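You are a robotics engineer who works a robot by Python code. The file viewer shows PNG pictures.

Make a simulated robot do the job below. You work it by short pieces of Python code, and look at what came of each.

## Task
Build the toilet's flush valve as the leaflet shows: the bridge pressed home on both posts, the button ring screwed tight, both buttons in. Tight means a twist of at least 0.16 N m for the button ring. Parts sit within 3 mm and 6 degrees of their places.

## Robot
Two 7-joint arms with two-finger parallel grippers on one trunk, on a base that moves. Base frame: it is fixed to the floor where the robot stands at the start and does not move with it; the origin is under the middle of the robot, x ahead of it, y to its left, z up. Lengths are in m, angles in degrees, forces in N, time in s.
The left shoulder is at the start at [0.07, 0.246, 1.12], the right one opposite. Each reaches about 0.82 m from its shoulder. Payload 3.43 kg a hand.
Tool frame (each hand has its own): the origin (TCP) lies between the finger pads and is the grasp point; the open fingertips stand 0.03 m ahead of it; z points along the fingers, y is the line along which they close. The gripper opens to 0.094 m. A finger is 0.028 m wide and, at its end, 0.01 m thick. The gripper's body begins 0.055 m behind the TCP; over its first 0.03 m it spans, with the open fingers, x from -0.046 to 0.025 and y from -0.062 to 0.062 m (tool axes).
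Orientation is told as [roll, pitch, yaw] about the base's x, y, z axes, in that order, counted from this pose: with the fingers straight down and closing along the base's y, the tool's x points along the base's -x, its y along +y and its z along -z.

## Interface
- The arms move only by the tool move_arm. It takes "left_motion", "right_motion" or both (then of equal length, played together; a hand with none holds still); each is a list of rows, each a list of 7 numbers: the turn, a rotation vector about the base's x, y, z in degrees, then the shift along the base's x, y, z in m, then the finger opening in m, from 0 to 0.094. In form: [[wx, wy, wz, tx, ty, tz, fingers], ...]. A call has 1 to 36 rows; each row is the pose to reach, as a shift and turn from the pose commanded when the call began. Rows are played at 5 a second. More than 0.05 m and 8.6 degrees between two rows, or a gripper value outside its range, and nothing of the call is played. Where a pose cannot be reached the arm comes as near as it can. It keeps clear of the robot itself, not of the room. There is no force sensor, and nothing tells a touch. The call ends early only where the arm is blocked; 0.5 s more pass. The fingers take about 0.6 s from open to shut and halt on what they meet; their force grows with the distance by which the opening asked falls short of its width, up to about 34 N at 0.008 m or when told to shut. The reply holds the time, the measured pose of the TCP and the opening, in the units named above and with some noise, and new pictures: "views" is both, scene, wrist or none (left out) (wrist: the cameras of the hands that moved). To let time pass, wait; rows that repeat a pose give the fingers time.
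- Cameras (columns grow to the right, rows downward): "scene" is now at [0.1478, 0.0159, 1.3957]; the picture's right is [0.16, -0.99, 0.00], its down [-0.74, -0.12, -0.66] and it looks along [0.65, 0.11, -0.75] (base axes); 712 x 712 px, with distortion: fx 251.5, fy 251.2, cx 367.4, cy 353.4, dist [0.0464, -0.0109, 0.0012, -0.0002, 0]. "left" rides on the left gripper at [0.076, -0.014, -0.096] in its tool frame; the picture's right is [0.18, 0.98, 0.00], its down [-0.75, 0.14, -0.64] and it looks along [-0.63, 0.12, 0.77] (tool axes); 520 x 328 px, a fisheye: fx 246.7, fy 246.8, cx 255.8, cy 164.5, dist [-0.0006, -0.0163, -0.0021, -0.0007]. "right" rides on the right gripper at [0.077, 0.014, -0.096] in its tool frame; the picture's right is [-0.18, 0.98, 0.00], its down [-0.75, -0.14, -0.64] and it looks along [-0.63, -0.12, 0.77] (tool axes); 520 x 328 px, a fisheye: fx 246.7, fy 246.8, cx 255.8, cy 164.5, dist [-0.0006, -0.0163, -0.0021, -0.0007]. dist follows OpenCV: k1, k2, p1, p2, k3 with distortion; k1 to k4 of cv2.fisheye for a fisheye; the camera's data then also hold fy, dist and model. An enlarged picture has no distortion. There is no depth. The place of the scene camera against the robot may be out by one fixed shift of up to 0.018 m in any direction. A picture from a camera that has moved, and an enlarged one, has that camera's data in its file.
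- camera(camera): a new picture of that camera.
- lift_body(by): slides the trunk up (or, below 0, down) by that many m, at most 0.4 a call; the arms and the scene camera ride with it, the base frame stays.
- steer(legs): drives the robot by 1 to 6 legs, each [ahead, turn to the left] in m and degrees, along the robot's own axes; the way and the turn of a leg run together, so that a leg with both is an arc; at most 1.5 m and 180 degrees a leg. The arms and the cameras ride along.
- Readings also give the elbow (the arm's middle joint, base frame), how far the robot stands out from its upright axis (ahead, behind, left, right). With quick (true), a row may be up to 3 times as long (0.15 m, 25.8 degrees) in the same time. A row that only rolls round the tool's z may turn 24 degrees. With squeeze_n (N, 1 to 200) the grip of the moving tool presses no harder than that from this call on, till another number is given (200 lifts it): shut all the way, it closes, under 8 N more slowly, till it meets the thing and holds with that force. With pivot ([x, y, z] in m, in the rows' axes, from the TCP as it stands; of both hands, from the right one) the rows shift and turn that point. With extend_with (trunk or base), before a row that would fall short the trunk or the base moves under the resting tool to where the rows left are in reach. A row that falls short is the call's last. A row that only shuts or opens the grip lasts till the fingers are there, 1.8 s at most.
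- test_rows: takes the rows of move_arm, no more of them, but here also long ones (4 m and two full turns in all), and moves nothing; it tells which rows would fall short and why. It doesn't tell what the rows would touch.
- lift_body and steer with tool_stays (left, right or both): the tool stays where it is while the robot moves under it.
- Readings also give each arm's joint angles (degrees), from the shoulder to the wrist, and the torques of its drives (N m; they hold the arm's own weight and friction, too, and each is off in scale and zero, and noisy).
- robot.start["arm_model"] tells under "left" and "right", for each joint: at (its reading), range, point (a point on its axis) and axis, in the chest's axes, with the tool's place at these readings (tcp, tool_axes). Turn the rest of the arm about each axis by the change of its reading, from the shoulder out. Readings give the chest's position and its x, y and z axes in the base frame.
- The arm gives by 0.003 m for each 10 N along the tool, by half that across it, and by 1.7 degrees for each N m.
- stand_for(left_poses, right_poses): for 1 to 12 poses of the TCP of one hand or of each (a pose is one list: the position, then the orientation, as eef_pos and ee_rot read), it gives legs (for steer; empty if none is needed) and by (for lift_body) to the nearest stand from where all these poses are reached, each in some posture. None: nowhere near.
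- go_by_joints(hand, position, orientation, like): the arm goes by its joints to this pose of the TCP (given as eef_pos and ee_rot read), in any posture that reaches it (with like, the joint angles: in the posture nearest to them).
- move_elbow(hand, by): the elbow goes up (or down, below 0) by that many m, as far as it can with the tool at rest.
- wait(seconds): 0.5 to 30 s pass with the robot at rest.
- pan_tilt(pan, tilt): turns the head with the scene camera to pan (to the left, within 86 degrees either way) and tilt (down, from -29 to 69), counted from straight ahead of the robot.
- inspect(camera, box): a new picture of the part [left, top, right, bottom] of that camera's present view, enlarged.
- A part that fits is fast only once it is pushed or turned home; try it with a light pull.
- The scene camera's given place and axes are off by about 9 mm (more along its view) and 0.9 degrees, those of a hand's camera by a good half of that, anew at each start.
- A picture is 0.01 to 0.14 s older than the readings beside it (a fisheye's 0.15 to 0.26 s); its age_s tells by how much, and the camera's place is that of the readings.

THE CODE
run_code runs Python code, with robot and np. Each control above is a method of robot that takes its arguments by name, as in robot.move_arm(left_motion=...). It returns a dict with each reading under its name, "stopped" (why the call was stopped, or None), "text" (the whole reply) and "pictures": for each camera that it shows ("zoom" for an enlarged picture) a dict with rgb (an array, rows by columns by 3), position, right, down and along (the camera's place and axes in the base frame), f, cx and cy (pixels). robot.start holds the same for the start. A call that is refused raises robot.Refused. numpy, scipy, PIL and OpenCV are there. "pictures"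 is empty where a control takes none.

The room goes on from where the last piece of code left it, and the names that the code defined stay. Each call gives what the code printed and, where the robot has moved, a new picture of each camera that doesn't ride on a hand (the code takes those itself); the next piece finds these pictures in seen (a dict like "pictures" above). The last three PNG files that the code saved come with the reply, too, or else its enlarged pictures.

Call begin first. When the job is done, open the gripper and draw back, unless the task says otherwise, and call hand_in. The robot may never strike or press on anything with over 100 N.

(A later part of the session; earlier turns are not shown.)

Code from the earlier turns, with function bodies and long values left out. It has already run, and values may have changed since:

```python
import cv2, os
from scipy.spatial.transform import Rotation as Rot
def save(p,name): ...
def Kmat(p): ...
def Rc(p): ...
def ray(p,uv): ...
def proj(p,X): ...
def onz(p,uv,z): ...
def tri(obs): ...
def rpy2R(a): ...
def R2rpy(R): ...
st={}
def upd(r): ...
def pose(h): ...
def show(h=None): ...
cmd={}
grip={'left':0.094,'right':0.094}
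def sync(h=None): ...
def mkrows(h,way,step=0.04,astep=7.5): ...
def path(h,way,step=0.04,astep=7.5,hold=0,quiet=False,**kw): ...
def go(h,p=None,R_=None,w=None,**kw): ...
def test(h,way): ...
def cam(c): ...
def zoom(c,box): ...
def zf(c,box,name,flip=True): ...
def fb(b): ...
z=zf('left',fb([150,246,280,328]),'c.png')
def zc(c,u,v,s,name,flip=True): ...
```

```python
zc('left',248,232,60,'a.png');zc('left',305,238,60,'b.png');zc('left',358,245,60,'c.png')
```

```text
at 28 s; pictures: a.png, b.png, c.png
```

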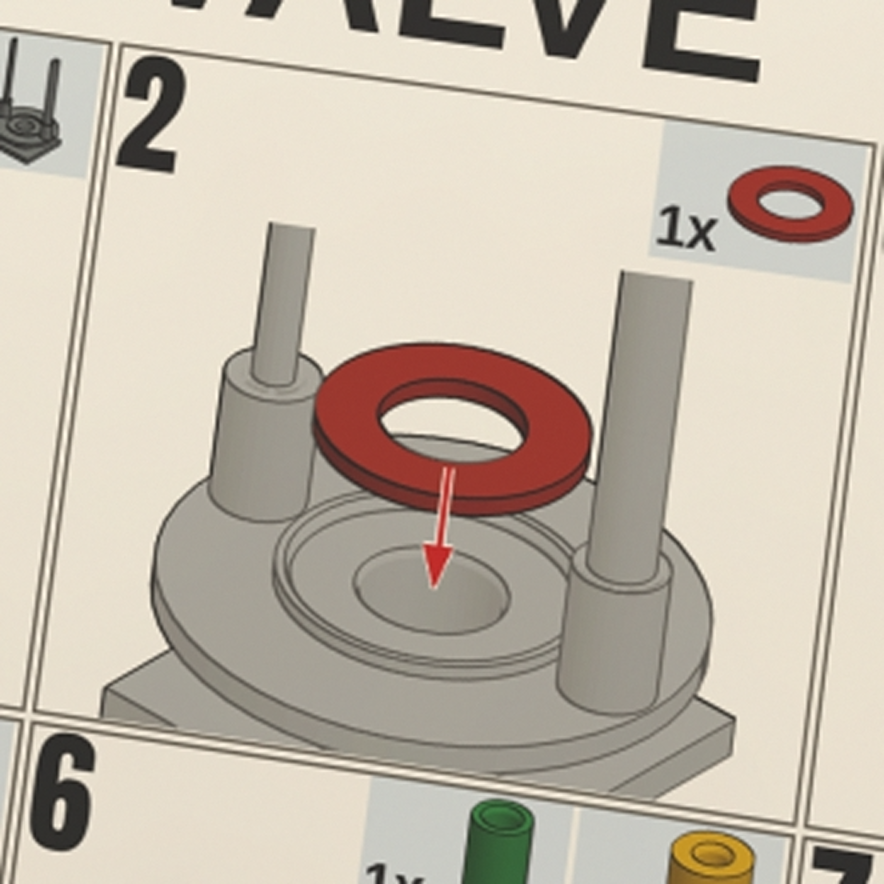

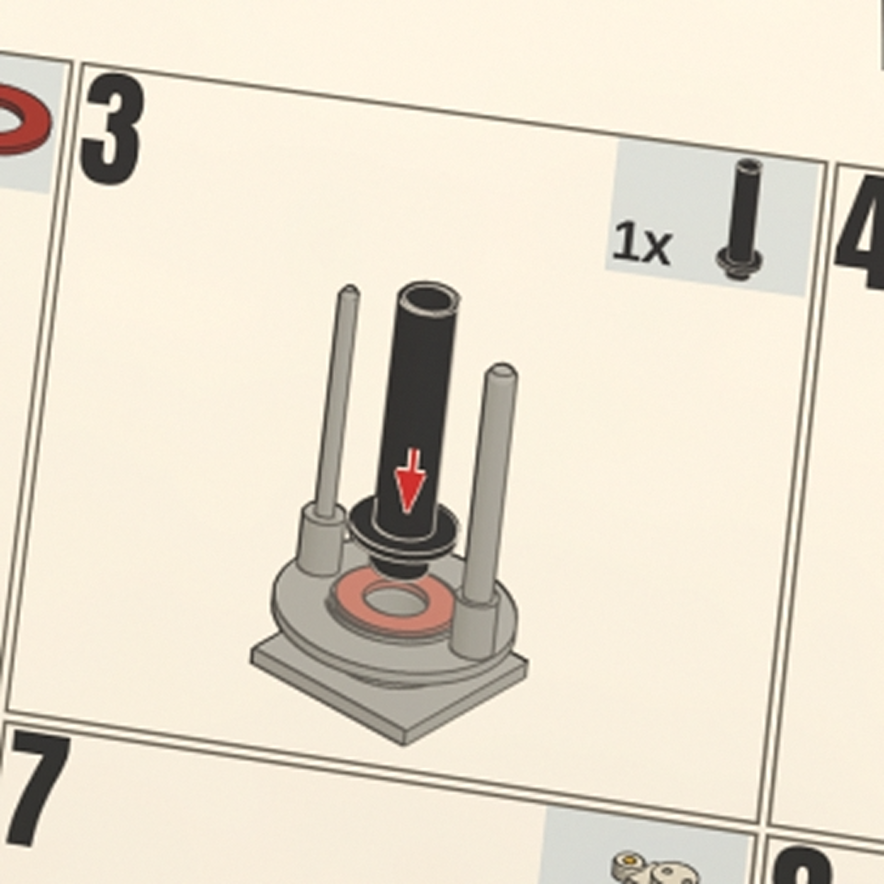

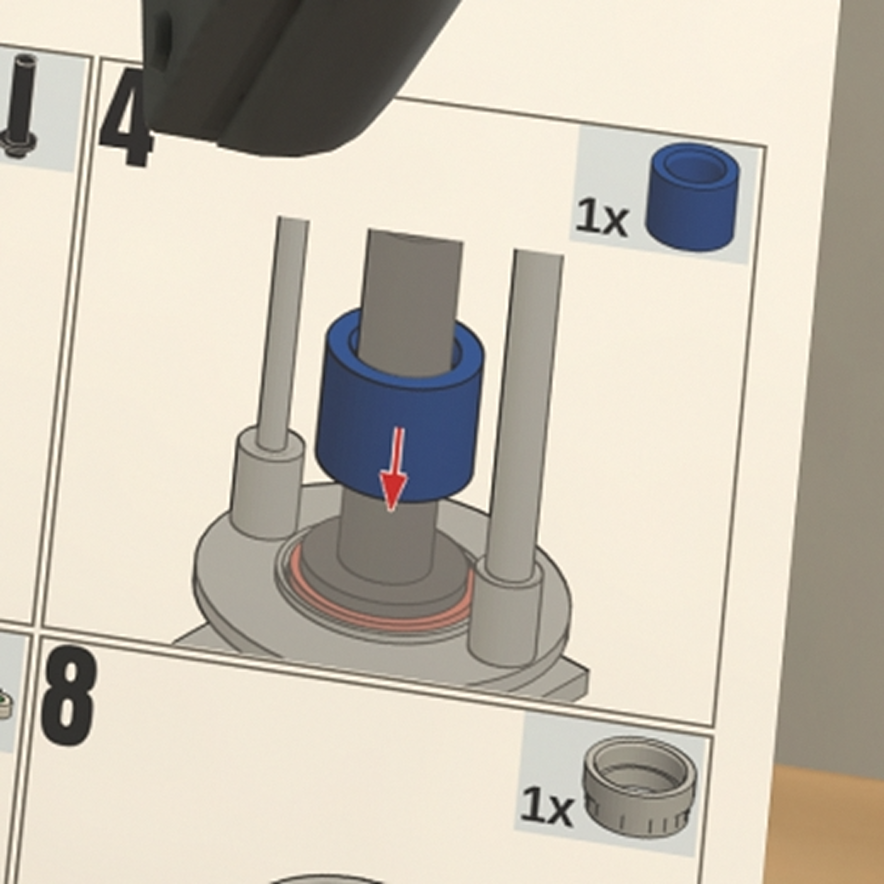

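```python
go('left',[0.915,0.69,1.26],[0,-25,0])
p=cam('left'); save(p['rgb'][::-1,::-1].copy(),'l.png')
zc('left',220,295,66,'a.png')
```

```text
left at [0.9182 0.6907 1.2613] [0.2, -24.8, -0.1] w 0.0938 err mm [3.2 0.7 1.3] deg [ 0.2  0.2 -0. ]
at 29 s; pictures: scene, l.png, a.png
```

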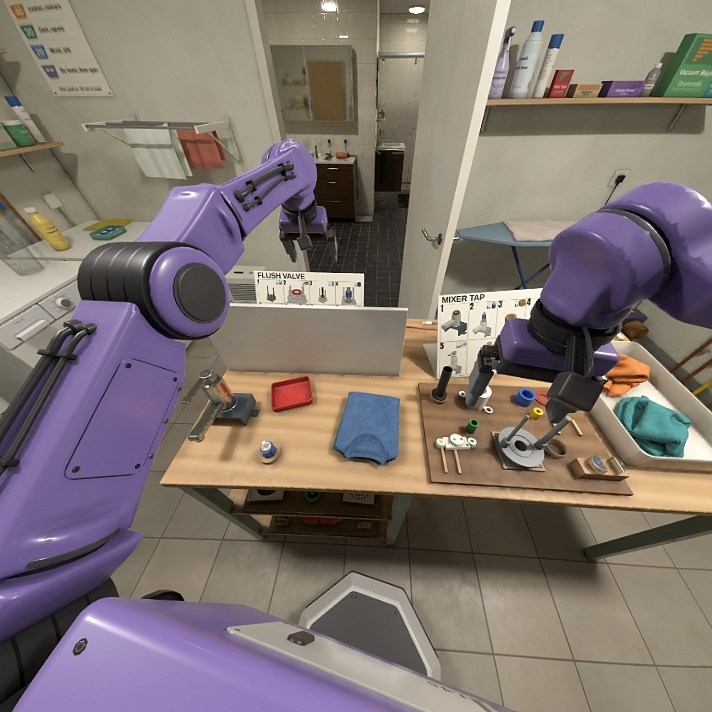

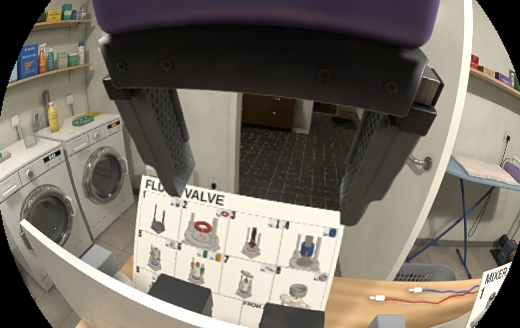

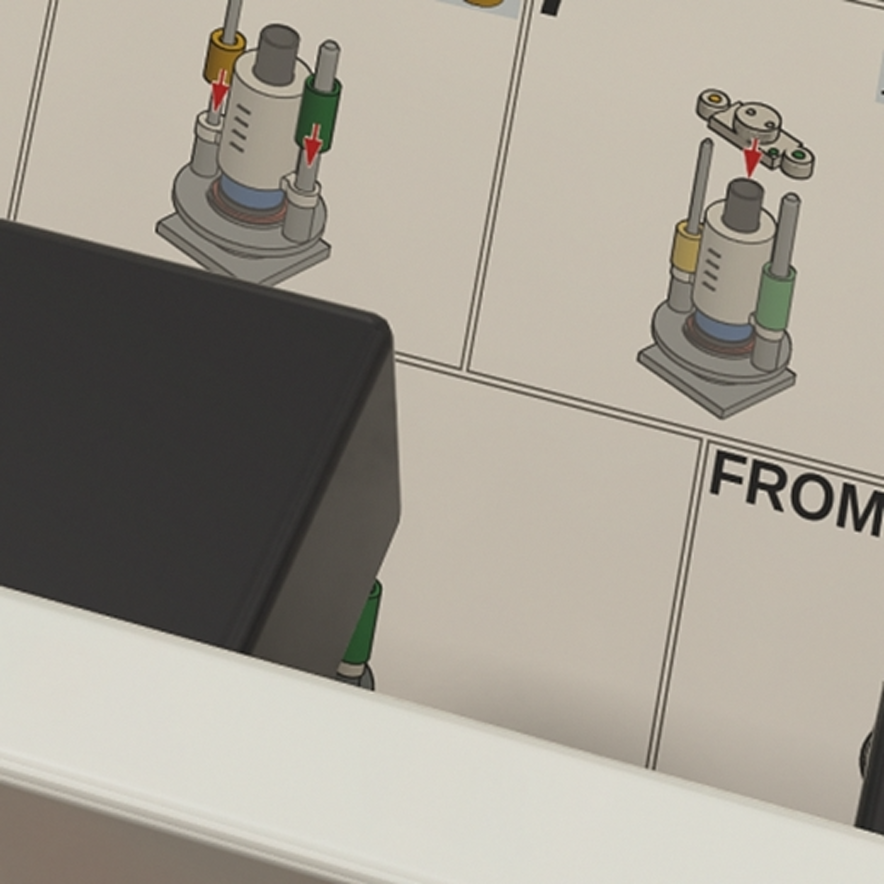

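```python
sync('left'); show('left')
Rt=np.array([[0.5,0,0.866],[0,-1,0],[0.866,0,-0.5]]).T
Rt=Rot.from_matrix(Rt).as_matrix()
Ra=rpy2R([0,-60,0])
def Rz(a): return Rot.from_euler('z',a,degrees=True).as_matrix()
for s in (1,-1):
    test('left',[([0.97,0.80,1.27],Ra,None),(None,Ra@Rz(90*s),None),(None,Ra@Rz(179*s),None),([1.02,0.8,1.255],None,None)])
```

```text
left [0.9182, 0.6907, 1.2613] [0.2, -24.8, -0.1] 0.0938 J [123.0, 4.7, 3.9, 30.4, 11.9, -80.8, 35.2]
20 every row is in reach
20 every row is in reach
at 29 s; pictures: scene
```

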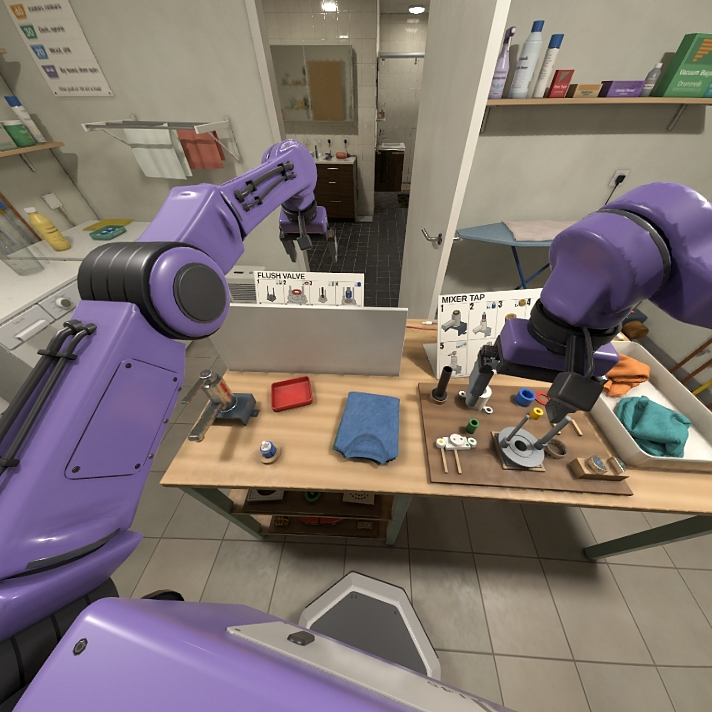

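```python
go('left',[0.97,0.80,1.28],Ra)
path('left',[(None,Ra@Rz(90),None),(None,Ra@Rz(175),None)],astep=12)
go('left',[1.02,0.80,1.255]); show('left')
p=cam('left'); save(p,'l.png')
```

```text
left at [0.9692 0.798  1.2807] [-0.5, -60.2, 0.3] w 0.0938 err mm [-0.8 -2.   0.7] deg [-0.2 -0.2 -0.1]
left at [0.9707 0.7972 1.2795] [8.1, 59.4, -170.1] w 0.0938 err mm [ 0.7 -2.8 -0.5] deg [0.2 0.3 0.4]
left at [1.0205 0.798  1.2549] [8.3, 59.2, -169.9] w 0.0938 err mm [ 0.5 -2.  -0.1] deg [0.1 0.4 0.4]
left [1.0205, 0.798, 1.2549] [8.3, 59.2, -169.9] 0.0938 J [116.4, 26.9, 35.7, 38.4, -56.9, -33.4, -140.9]
at 36 s; pictures: scene, l.png
```

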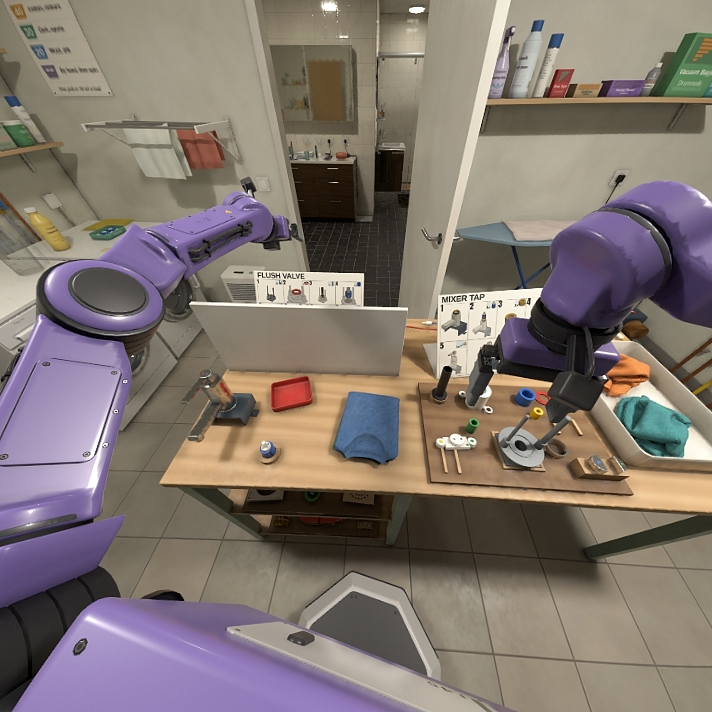

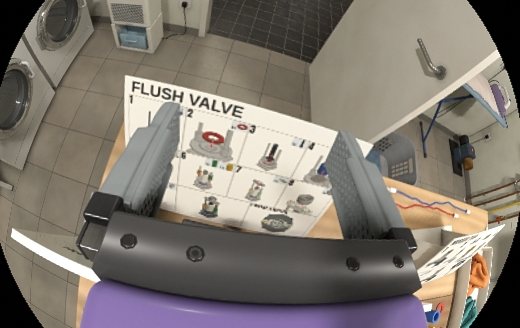

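```python
zc('left',208,205,46,'a.png',flip=False);zc('left',277,218,46,'b.png',flip=False)
```

```text
at 36 s; pictures: a.png, b.png
```

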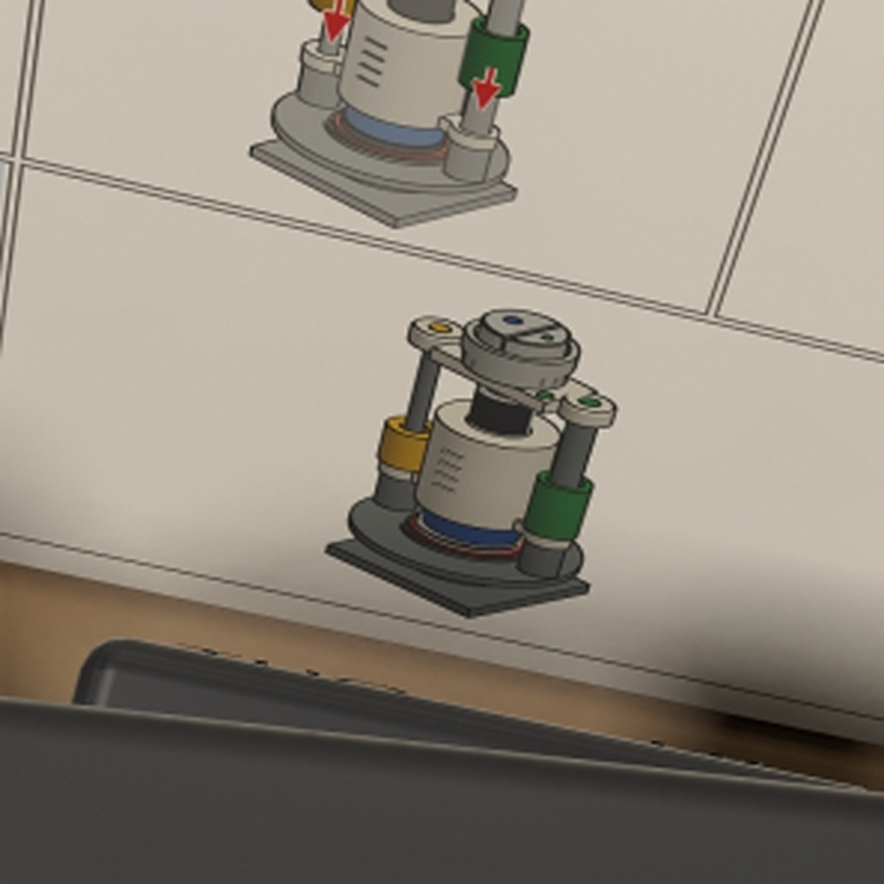

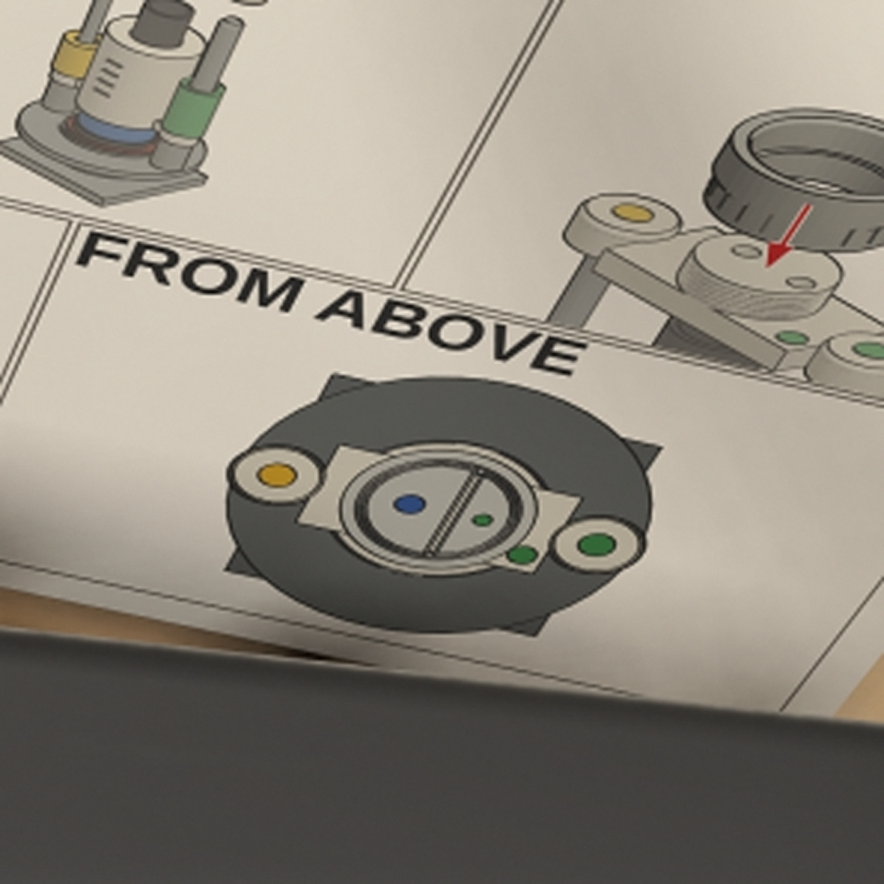

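```python
go('left',[0.95,0.80,1.29])
path('left',[(None,Ra@Rz(90),None),(None,Ra,None)],astep=12)
go('left',[0.62,0.70,1.27],[0,0,-13])
r=upd(robot.steer(legs=[[-0.05,0],[0,-76.6]])); print(r['text'])
```

```text
left at [0.9481 0.8004 1.2923] [8.3, 59.4, -170.3] w 0.0938 err mm [-1.9  0.4  2.3] deg [0.1 0.2 0. ]
left at [0.9491 0.7984 1.2898] [-0.2, -60.1, 0.2] w 0.0938 err mm [-0.9 -1.6 -0.2] deg [-0.1 -0.1  0. ]
left at [0.6175 0.6999 1.2701] [0.0, -0.1, -12.9] w 0.0938 err mm [-2.5 -0.1  0.1] deg [-0.  -0.1  0.1]
clock: 48.7
left_eef_pos: [0.3214, 0.1309, 1.2688]
left_ee_rot: [-0.1, -0.1, -89.8]
left_width: 0.0938
left_joint angles: [169.5, 31.0, 23.2, 105.4, -4.9, -94.2, 57.0]
left_joint torques: [10.89, -2.5, 4.59, -6.78, -0.14, 0.01, 0.01]
left_elbow: [0.4671, 0.432, 1.4995]
right_eef_pos: [-0.0516, 0.1761, 1.2486]
right_ee_rot: [0.0, 0.1, -90.4]
right_width: 0.0939
right_joint angles: [143.9, 40.4, 62.5, 112.7, 97.1, 104.7, -151.9]
right_joint torques: [11.72, -2.96, 4.79, -4.55, 0.13, -0.03, -0.15]
right_elbow: [-0.3354, 0.3567, 1.4399]
trunk travel left (down, up): [-0.836, 0.004]
robot x, y, heading: [0.0826, 0.5803, -90.4]
stands out: [0.504, 0.272, 0.463, 0.487]
chest position: [0.0821, 0.5762, 1.2548]
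chest axes: [[-0.0064, -1.0, -0.0001], [1.0, -0.0064, -0.0006], [0.0006, -0.0001, 1.0]]
head pan, tilt: [15.1, 45.0]
at 49 s; pictures: scene
```

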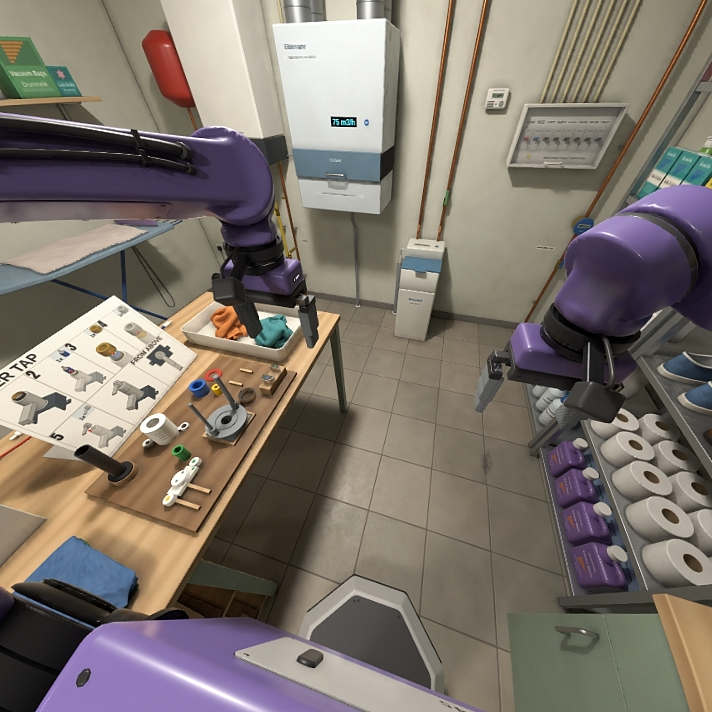

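```python
p=seen['scene']; print(onz(p,(528,450),0),onz(p,(568,605),0))
r=upd(robot.steer(legs=[[0.44,0],[0,90.4],[0.085,0]])); print(r['text'])
r=upd(robot.pan_tilt(pan=0,tilt=58)); sync()
```

```text
[-0.6715 -0.4986 -0.    ] [-0.7042  0.1778  0.    ]
clock: 56.9
left_eef_pos: [0.6028, 0.3861, 1.2711]
left_ee_rot: [-0.1, -0.1, 1.4]
left_width: 0.0938
left_joint angles: [169.5, 31.0, 23.2, 105.5, -4.9, -94.1, 56.9]
left_joint torques: [10.68, -2.38, 4.37, -6.63, -0.22, 0.07, 0.02]
left_elbow: [0.3, 0.5233, 1.4989]
right_eef_pos: [0.5681, 0.0109, 1.2491]
right_ee_rot: [0.0, -0.1, 0.9]
right_width: 0.0939
right_joint angles: [143.9, 40.4, 62.6, 112.7, 97.1, 104.7, -151.9]
right_joint torques: [11.82, -1.84, 4.67, -4.2, 0.09, -0.12, -0.12]
right_elbow: [0.3944, -0.2734, 1.4376]
trunk travel left (down, up): [-0.836, 0.004]
robot x, y, heading: [0.1617, 0.1382, 0.9]
stands out: [0.502, 0.272, 0.462, 0.488]
chest position: [0.1623, 0.1376, 1.2556]
chest axes: [[0.9999, 0.0163, 0.0017], [-0.0163, 0.9999, 0.0], [-0.0017, 0.0, 1.0]]
head pan, tilt: [15.1, 45.0]
at 58 s; pictures: scene
```

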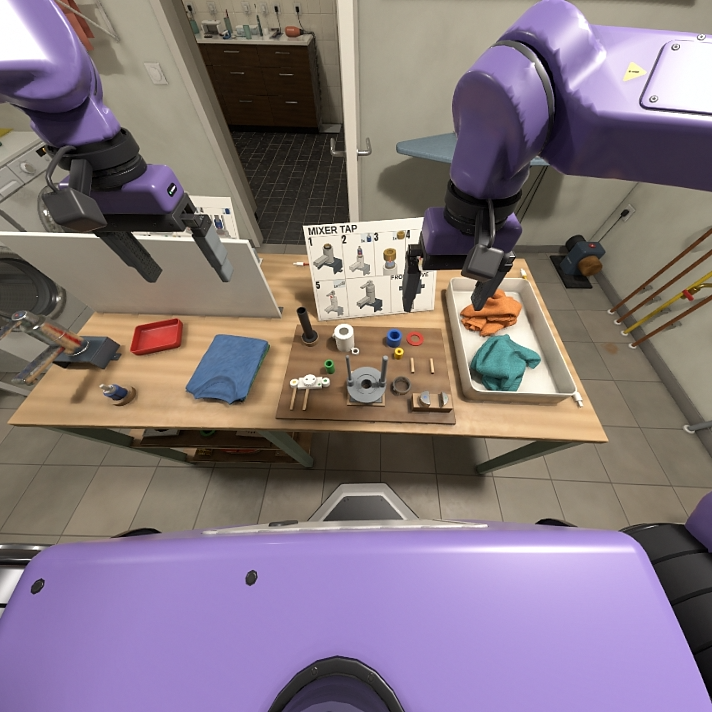

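```python
r=upd(robot.lift_body(by=-0.12)); sync()
A=[];B=[]
for i in range(8):
    r=upd(robot.wait(seconds=0.5)); A.append(list(r['left_eef_pos'])+list(r['left_ee_rot'])+list(r['right_eef_pos'])+list(r['right_ee_rot']))
    p=cam('left'); B.append(list(p['position'])+list(p['along']))
A=np.array(A);B=np.array(B)
print(A,A.std(0),sep='\n'); print(B,B.std(0),sep='\n')
z=zoom('scene',[265,290,465,440]); save(z,'a.png')
save(cam('left'),'l.png');save(cam('right'),'r.png')
```

```text
[[ 0.6049  0.387   1.1496 -0.1    -0.1     1.4     0.5695  0.0127  1.1288  0.      0.      0.9   ]
 [ 0.605   0.387   1.1496 -0.1    -0.1     1.4     0.5696  0.0126  1.1288  0.      0.      0.9   ]
 [ 0.605   0.387   1.1495 -0.1    -0.1     1.4     0.5696  0.0127  1.1287  0.      0.      0.9   ]
 [ 0.605   0.387   1.1495 -0.1    -0.1     1.4     0.5696  0.0127  1.1287  0.      0.      0.9   ]
 [ 0.605   0.387   1.1495 -0.1    -0.1     1.4     0.5696  0.0127  1.1287  0.      0.      0.9   ]
 [ 0.605   0.387   1.1495 -0.1    -0.1     1.4     0.5696  0.0127  1.1287  0.      0.      0.9   ]
 [ 0.605   0.387   1.1495 -0.1    -0.1     1.4     0.5696  0.0127  1.1287  0.      0.      0.9   ]
 [ 0.605   0.387   1.1495 -0.1    -0.1     1.4     0.5696  0.0127  1.1287  0.      0.      0.9   ]]
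[0. 0. 0. 0. 0. 0. 0. 0. 0. 0. 0. 0.]
[[ 0.5289  0.3707  1.2464  0.63    0.1323 -0.7652]
 [ 0.529   0.3707  1.2463  0.63    0.1322 -0.7652]
 [ 0.529   0.3707  1.2463  0.63    0.1323 -0.7652]
 [ 0.529   0.3707  1.2463  0.63    0.1323 -0.7652]
 [ 0.529   0.3707  1.2462  0.63    0.1323 -0.7652]
 [ 0.529   0.3707  1.2462  0.63    0.1323 -0.7653]
 [ 0.529   0.3707  1.2462  0.63    0.1323 -0.7652]
 [ 0.529   0.3707  1.2462  0.63    0.1323 -0.7652]]
[0.     0.     0.0001 0.     0.     0.    ]
at 64 s; pictures: scene, a.png, l.png, r.png
```

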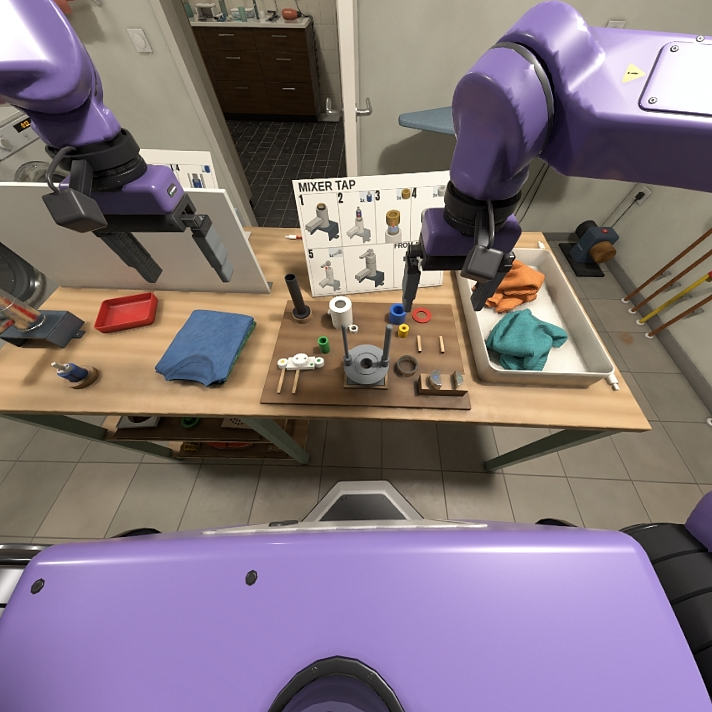

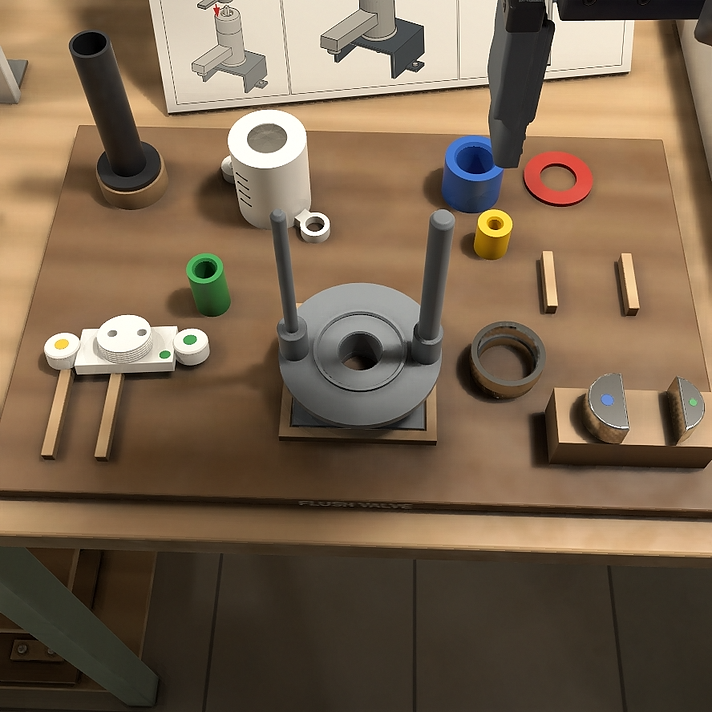

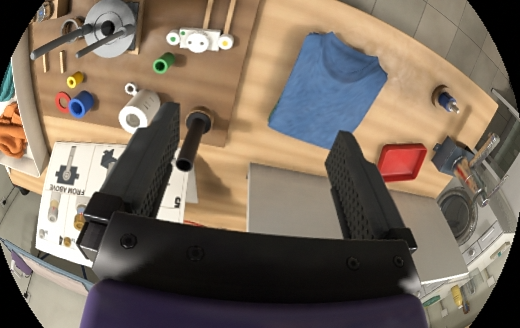

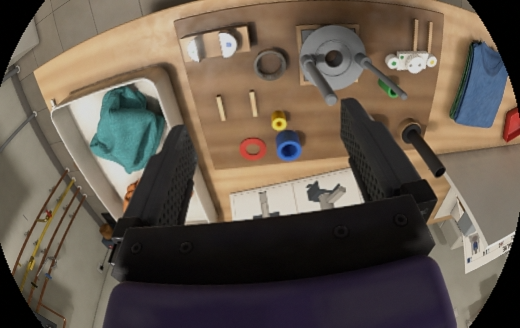

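```python
import time
go('right',[0.52,-0.22,1.15],[0,0,0])
go('left',[0.62,0.16,1.10],[0,0,0])
p=cam('left'); save(cv2.resize(p['rgb'],None,fx=2,fy=2,interpolation=cv2.INTER_CUBIC),'l.png')
t=time.time(); z=zoom('left',[170,0,370,200]); print(time.time()-t); save(z,'a.png')
print({k:v for k,v in z.items() if k!='rgb'},{k:v for k,v in p.items() if k!='rgb'})
```

```text
right at [ 0.542  -0.1242  1.1427] [0.2, 0.0, 0.4] w 0.0939 err mm [22.  95.8 -7.3] deg [0.2 0.  0.4]
left at [0.6196 0.1592 1.1   ] [-0.1, -0.3, 0.2] w 0.0938 err mm [-0.4 -0.8  0. ] deg [-0.1 -0.3  0.2]
1.0493800640106201
{'position': array([0.5429, 0.1444, 1.1967]), 'right': array([-0.1878,  0.9822, -0.0026]), 'down': array([0.751 , 0.1452, 0.6441]), 'along': array([ 0.633 ,  0.119 , -0.7649]), 'f': 497.0, 'cx': 216.8, 'cy': 439.1, 'age_s': 0.221} {'position': array([0.5429, 0.1444, 1.1967]), 'right': array([-0.1878,  0.9822, -0.0026]), 'down': array([0.751 , 0.1452, 0.6441]), 'along': array([ 0.633 ,  0.119 , -0.7649]), 'f': 246.7, 'cx': 255.8, 'cy': 164.5, 'fy': 246.8, 'dist': array([-0.0006, -0.0163, -0.0021, -0.0007]), 'model': 'fisheye', 'age_s': 0.221}
at 68 s; pictures: scene, l.png, a.png
```

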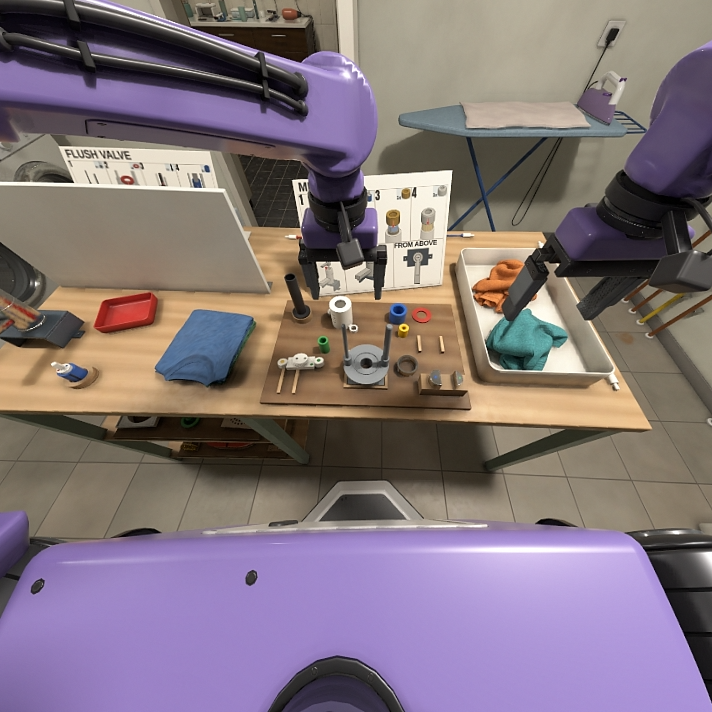

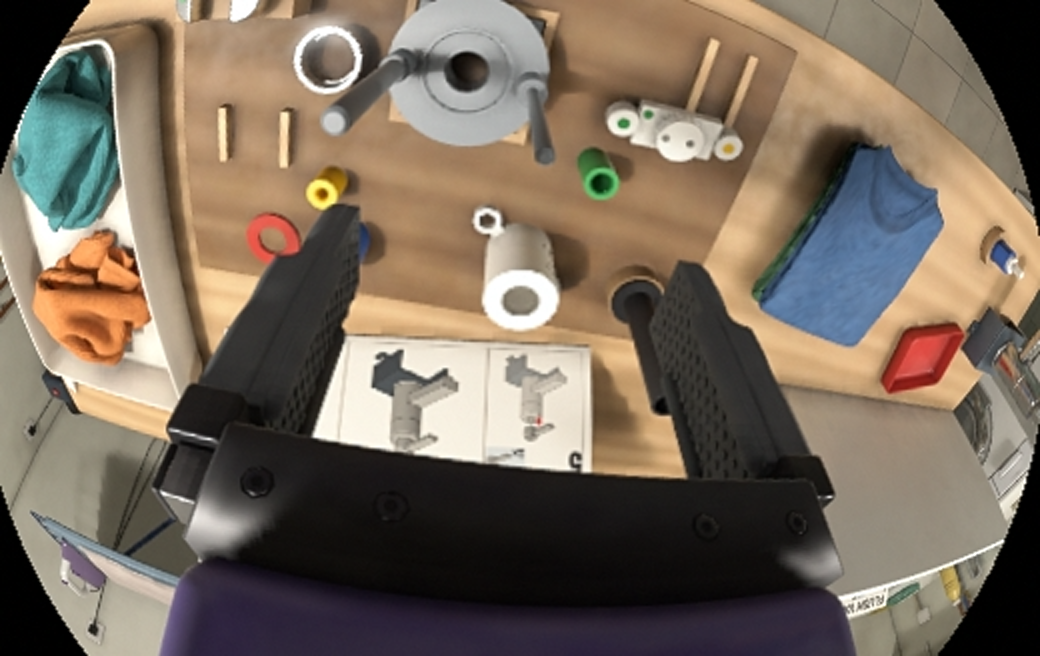

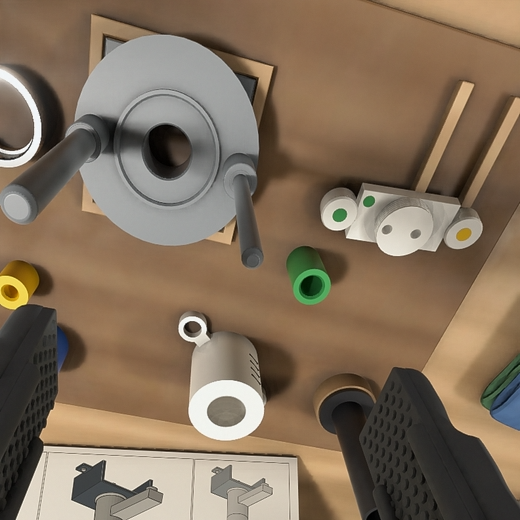

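```python
def path(h,way,step=0.04,astep=7.5,hold=0,quiet=False,**kw):
    rows,(pp,Rp,wp)=mkrows(h,way,step,astep)
    rows+= [rows[-1]]*hold
    assert len(rows)<=36,len(rows)
    r=upd(robot.move_arm(**{h+'_motion':rows},**kw))
    grip[h]=wp; pm,Rm=pose(h)
    e=pm-pp; ea=np.degrees(Rot.from_matrix(Rm@Rp.T).as_rotvec())
    extra=[l for l in r['text'].split('\n') if l.split(':')[0] not in r]
    if extra: print('NOTE',extra)
    if not quiet or r['stopped'] or extra: print(h,'at',pm,st[h+'_ee_rot'],'w',st[h+'_width'],'err mm',np.round(e*1000,1),'deg',np.round(ea,1))
    if r['stopped'] or np.linalg.norm(e)>0.015: 
        sync(h); raise RuntimeError('move fell short or stopped')
    cmd[h]=(pp,Rp)
    return r
sync('right'); show()
test('right',[([0.52,-0.22,1.15],[0,0,0],None)])
print(robot.wait(seconds=0.5)['text'])
```

```text
left [0.6196, 0.1592, 1.1] [-0.1, -0.3, 0.2] 0.0938 J [147.7, 7.3, 48.2, 92.5, -5.1, -85.1, 75.6]
right [0.5419, -0.1245, 1.1428] [0.1, 0.0, 0.4] 0.0939 J [169.4, 60.2, 38.1, 121.1, 89.5, 115.7, -172.6]
2 right hand would fall short: row 1, 2 (row 1: joint 1, 7 at its end (1 is at the shoulder); short by 0.047 m and 0.0 degrees; another posture of the arm reaches the last pose; with extend_with the robot looks for a place from which the rows are in reach)
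clock: 68.1
left_eef_pos: [0.6208, 0.1589, 1.1001]
left_ee_rot: [-0.2, -0.4, 0.2]
left_width: 0.0938
left_joint angles: [147.7, 7.3, 48.3, 92.5, -5.2, -84.9, 75.5]
left_joint torques: [13.72, 4.72, 3.9, -7.01, -0.13, 0.01, 0.01]
left_elbow: [0.4037, 0.4032, 1.3699]
right_eef_pos: [0.5413, -0.1241, 1.1428]
right_ee_rot: [0.1, 0.0, 0.4]
right_width: 0.0939
right_joint angles: [169.4, 60.3, 38.1, 121.1, 89.5, 115.7, -172.6]
right_joint torques: [8.33, -8.47, 4.65, -4.0, 0.12, -0.05, -0.15]
right_elbow: [0.2921, -0.3476, 1.2895]
trunk travel left (down, up): [-0.716, 0.124]
robot x, y, heading: [0.1619, 0.1382, 0.9]
stands out: [0.511, 0.272, 0.33, 0.568]
chest position: [0.1642, 0.1375, 1.1352]
chest axes: [[0.9999, 0.0163, -0.0002], [-0.0163, 0.9999, 0.0002], [0.0002, -0.0002, 1.0]]
head pan, tilt: [0.0, 58.0]
at 68 s; pictures: scene
```

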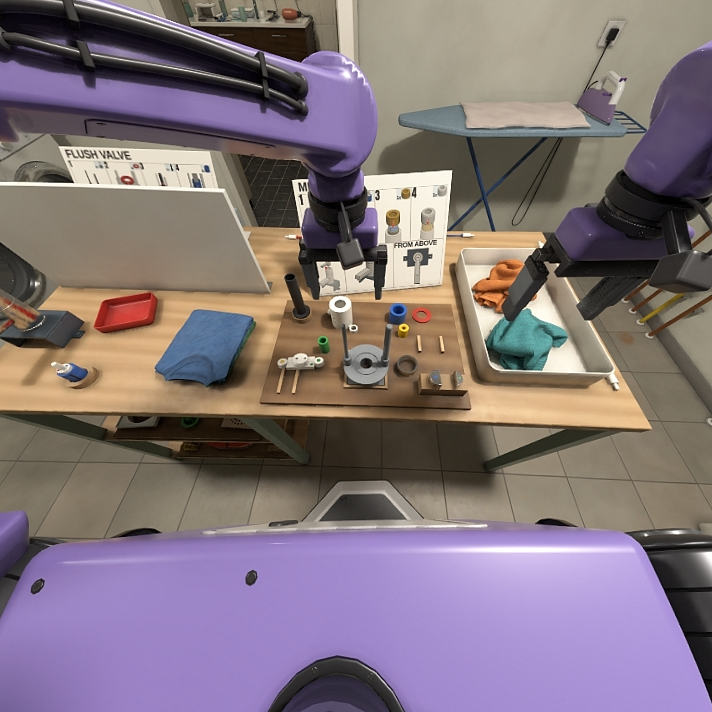

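```python
sync('right')
go('right',[0.62,-0.12,1.21],[0,0,0])
r=upd(robot.go_by_joints(hand='right',position=[0.66,-0.15,1.20],orientation=[0,0,0],like=[160,10,10,85,15,-91,36])); sync('right'); show()
```

```text
right at [ 0.545  -0.1235  1.1456] [0.0, 0.0, -0.1] w 0.0939 err mm [-75.   -3.5 -64.4] deg [ 0.   0.  -0.1]
Traceback (most recent call last):
  File "code26", line 3, in <module>
    go('right',[0.62,-0.12,1.21],[0,0,0])
    ~~^^^^^^^^^^^^^^^^^^^^^^^^^^^^^^^^^^^
  File "code10", line 30, in go
    return path(h,[(p,R_,w)],**kw)
  File "code25", line 13, in path
    sync(h); raise RuntimeError('move fell short or stopped')
             ^^^^^^^^^^^^^^^^^^^^^^^^^^^^^^^^^^^^^^^^^^^^^^^^
RuntimeError: move fell short or stopped
at 69 s; pictures: scene
```

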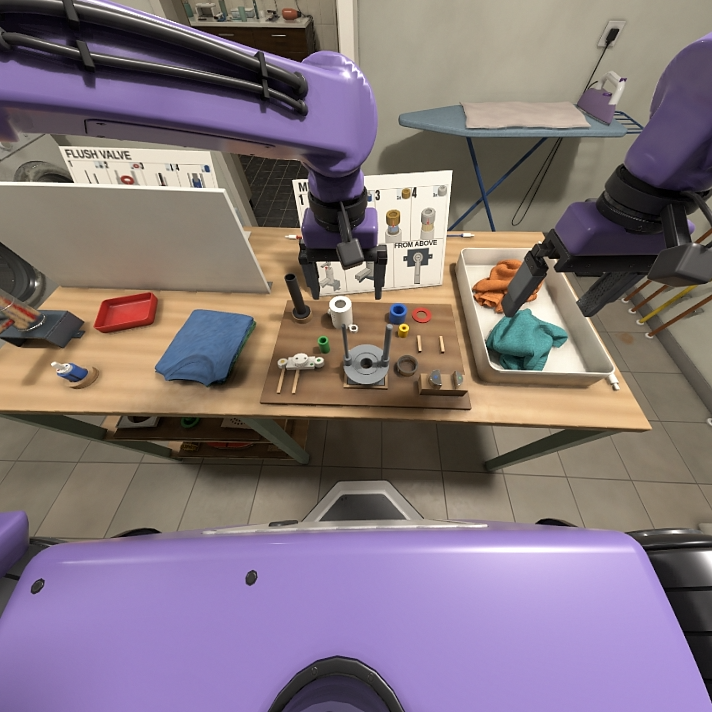

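```python
r=upd(robot.go_by_joints(hand='right',position=[0.66,-0.15,1.18],orientation=[0,0,0],like=[160,10,10,85,15,-91,36])); sync('right'); show()
```

```text
left [0.6208, 0.1592, 1.1001] [-0.2, -0.4, 0.2] 0.0938 J [147.8, 7.3, 48.3, 92.5, -5.1, -85.0, 75.5]
right [0.6601, -0.1504, 1.1799] [0.1, 0.0, 0.0] 0.0939 J [168.1, 13.3, 3.9, 90.0, 14.4, -94.6, 33.2]
at 73 s; pictures: scene
```

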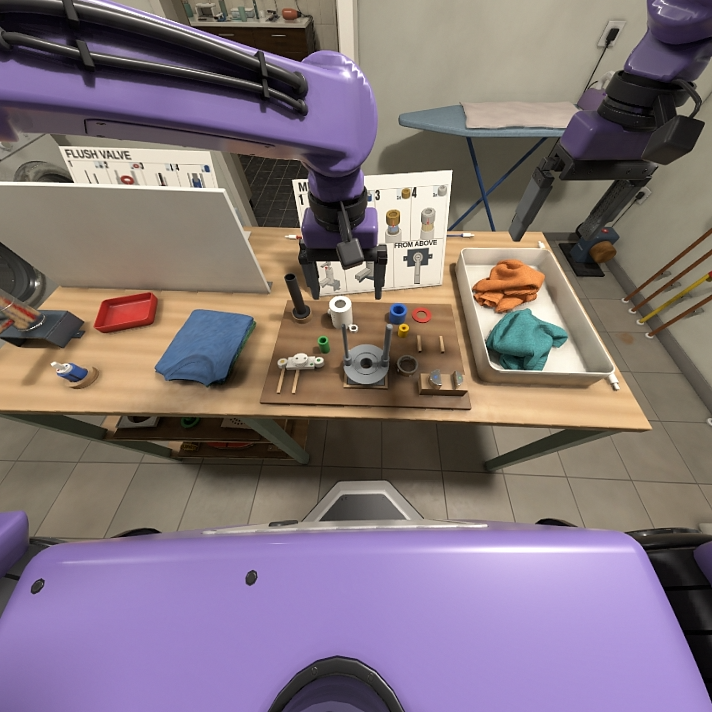

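```python
import pickle
tg={'base':onz(z,(167,150),0.85),'bridge':onz(z,(403,230),0.845),'green':onz(z,(312,286),0.86),'float':onz(z,(226,410),0.89),
    'ring':onz(p,(164,30),0.84),'yellow':onz(p,(161,96),0.85),'washer':onz(p,(136,119),0.825),'buttons':onz(p,(107,2),0.87),'tube':onz(p,(319,150),0.85)}
for k,v in tg.items(): print(k,v)
views=[]
def zat(c,p,X,half,maxoff=1.0):
    uv=proj(p,X); d=np.linalg.norm(np.array(X)-p['position']); s=max(2*half/d*p['f'],44)
    H,W=p['rgb'].shape[:2]
    if not(5<uv[0]<W-5 and 3<uv[1]<H-5): return None
    s=min(s,H-1)
    x0=np.clip(uv[0]-s/2,0,W-s); y0=np.clip(uv[1]-s/2,0,H-s)
    return zoom(c,[x0,y0,x0+s,y0+s])
def grab(h,targets,tag=''):
    p=cam(h); v={'h':h,'full':p,'cmd':cmd[h],'read':pose(h),'z':{},'tag':tag,'w':st[h+'_width']}
    for k,(X,half) in targets.items():
        zz=zat(h,p,X,half)
        if zz is not None: v['z'][k]=zz
    views.append(v); return v
def mont(ims,n=4,s=300):
    ims=[cv2.resize(i['rgb'] if isinstance(i,dict) else i,(s,s),interpolation=cv2.INTER_AREA) for i in ims]
    while len(ims)%n: ims.append(np.zeros((s,s,3),np.uint8))
    return np.vstack([np.hstack(ims[i:i+n]) for i in range(0,len(ims),n)])
CT={'bridge':(tg['bridge'],0.07),'buttons':(tg['buttons'],0.06),'base':(tg['base'],0.08),'wby':((tg['washer']+tg['yellow'])/2+[0.005,0.01,0],0.075)}
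PL=[([0.56,0.14,1.10],[0,0,0]),([0.60,0.24,1.06],[0,0,-30]),([0.58,0.05,1.07],[0,0,30]),([0.60,0.16,1.16],[0,15,0])]
for P_,a in PL:
    go('left',P_,a,hold=1); v=grab('left',CT); print(list(v['z']))
save(mont([z_ for v in views for z_ in v['z'].values()]),'a.png')
```

```text
base [0.6083 0.125  0.85  ]
bridge [0.6266 0.2889 0.845 ]
green [0.6706 0.2361 0.86  ]
float [0.7666 0.1936 0.89  ]
ring [0.6131 0.0214 0.84  ]
yellow [0.7186 0.0236 0.85  ]
washer [ 0.7843 -0.037   0.825 ]
buttons [ 0.5644 -0.0614  0.87  ]
tube [0.775 0.303 0.85 ]
left at [0.5603 0.1401 1.1011] [-0.2, -0.4, 0.2] w 0.0938 err mm [0.3 0.1 1.1] deg [-0.2 -0.4  0.2]
['bridge', 'buttons', 'base', 'wby']
left at [0.5997 0.2394 1.0586] [0.0, -0.2, -29.8] w 0.0938 err mm [-0.3 -0.6 -1.4] deg [-0.1 -0.2  0.2]
['bridge', 'buttons', 'base', 'wby']
left at [0.579  0.049  1.0699] [0.3, -0.2, 30.0] w 0.0938 err mm [-1.  -1.  -0.1] deg [ 0.4 -0.   0. ]
['bridge', 'base', 'wby']
left at [0.6018 0.1608 1.1599] [-0.1, 14.7, -0.2] w 0.0938 err mm [ 1.8  0.8 -0.1] deg [-0.1 -0.3 -0.2]
['bridge', 'buttons', 'base', 'wby']
at 81 s; pictures: scene, a.png
```

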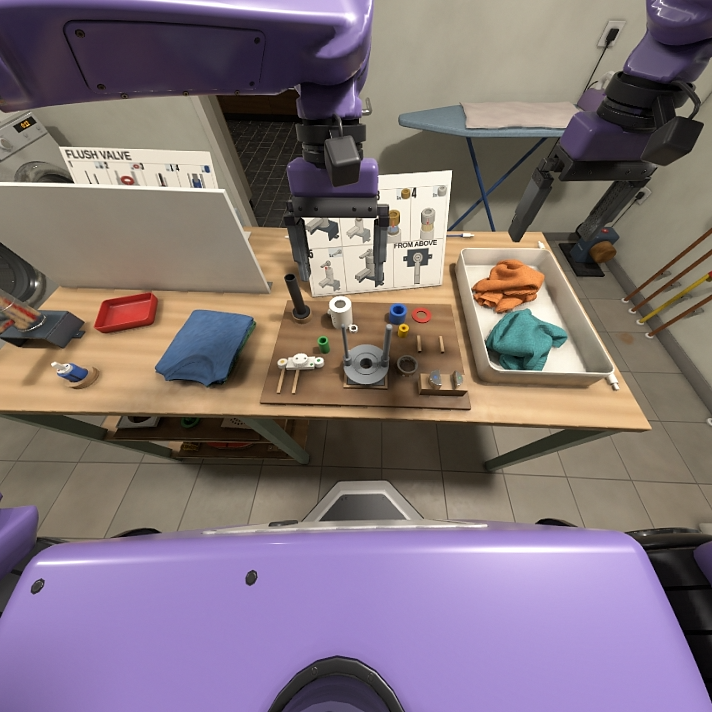

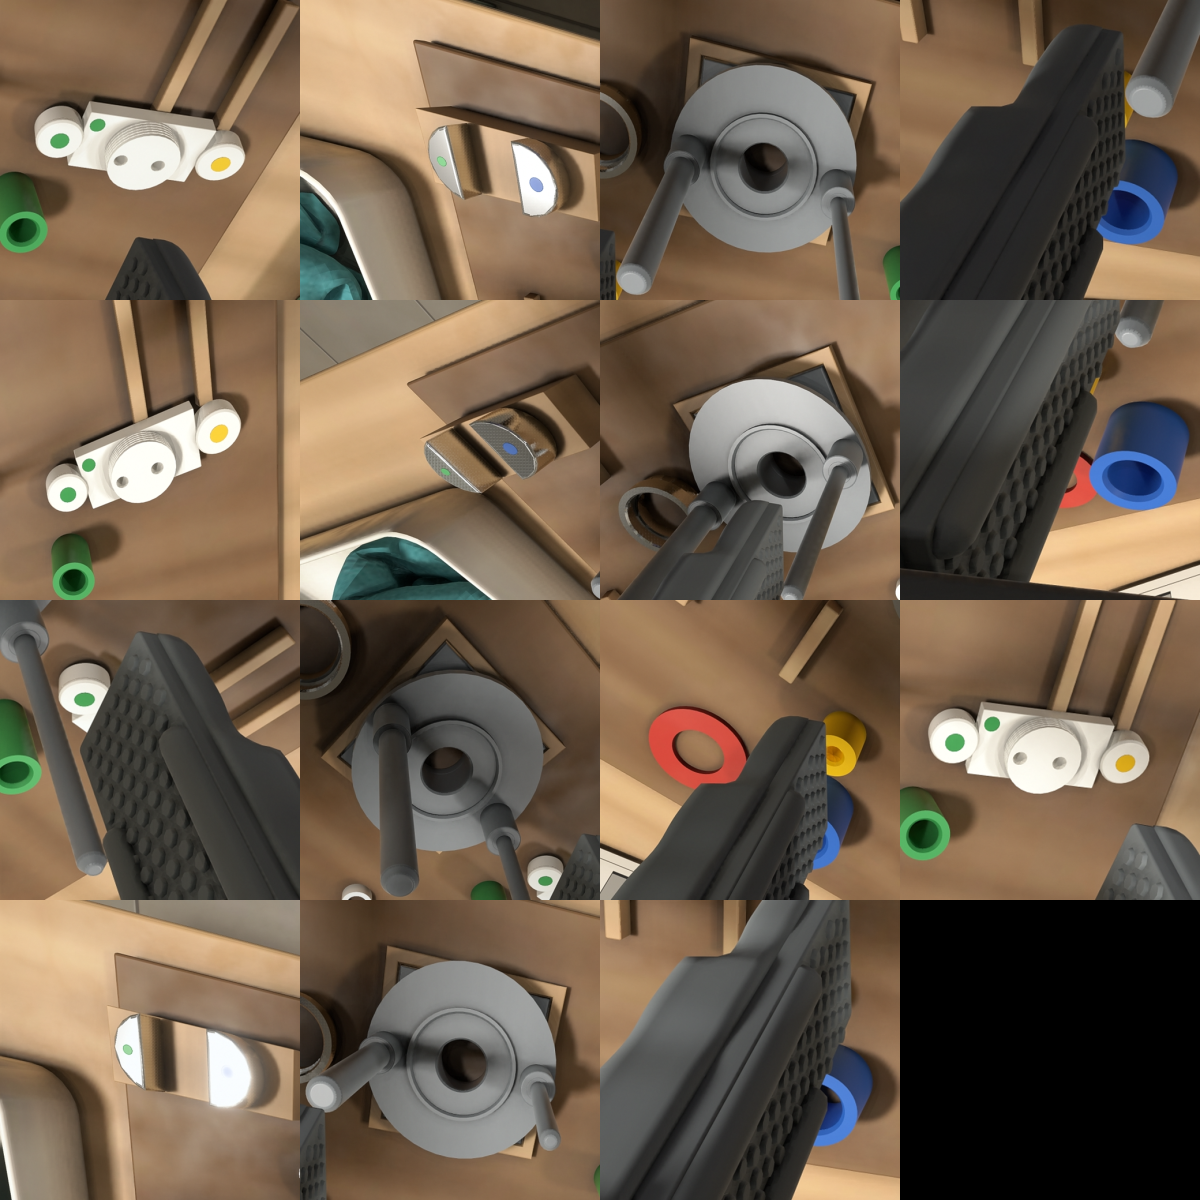

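```python
k=520/300
print(tri([(views[0]['z']['base'],(37*k,277*k)),(views[3]['z']['base'],(21*k,193*k)),(views[2]['z']['base'],(101*k,285*k))]))
CT['wby']=(np.array([0.76,0.0,0.84]),0.08)
CT['float']=(np.array([0.765,0.195,0.87]),0.07)
CT['tube']=(np.array([0.775,0.303,0.90]),0.09)
PL=[([0.70,0.08,1.10],[0,0,0]),([0.70,0.27,1.10],[0,0,-70]),([0.66,0.10,1.10],[0,0,-100]),([0.70,0.20,1.12],[0,0,-150]),([0.68,0.10,1.10],[0,-15,-175])]
n0=len(views)
for P_,a in PL:
    go('left',P_,a,hold=1); v=grab('left',CT); print(list(v['z']),st['left_joint angles'])
save(mont([z_ for v in views[n0:] for z_ in v['z'].values()],6,220),'a.png')
```

```text
(array([0.6055, 0.0844, 1.0024]), array([2.632 , 2.0814, 1.3805]))
left at [0.7011 0.0792 1.099 ] [0.1, 0.1, 0.1] w 0.0938 err mm [ 1.1 -0.8 -1. ] deg [0.1 0.1 0.1]
['bridge', 'wby', 'float', 'tube'] [130.1, -10.9, 50.6, 55.0, 0.0, -100.7, 77.4]
left at [0.7017 0.2718 1.1008] [-0.1, -0.1, -70.1] w 0.0938 err mm [1.7 1.8 0.8] deg [-0.1  0.1 -0.1]
['bridge', 'buttons', 'base', 'wby', 'float', 'tube'] [128.1, 27.1, 62.2, 83.3, -22.7, -105.1, 9.0]
left at [0.6582 0.101  1.1   ] [0.2, -0.2, -100.0] w 0.0938 err mm [-1.8  1.   0. ] deg [-0.2 -0.2  0. ]
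['buttons', 'base', 'wby'] [122.8, 5.1, 73.2, 73.8, -21.4, -106.1, -4.2]
left at [0.7001 0.2011 1.1204] [0.2, -0.3, -150.1] w 0.0938 err mm [0.1 1.1 0.4] deg [-0.3  0.2 -0.1]
['bridge', 'buttons', 'base', 'wby', 'float'] [114.3, 18.9, 84.6, 74.2, -26.1, -122.2, -52.9]
left at [0.6784 0.1012 1.101 ] [0.2, -15.2, -175.2] w 0.0938 err mm [-1.6  1.2  1. ] deg [-0.2  0.2 -0.1]
['bridge', 'buttons', 'base'] [108.1, -2.0, 87.3, 50.7, -9.7, -135.4, -68.9]
at 92 s; pictures: scene, a.png
```

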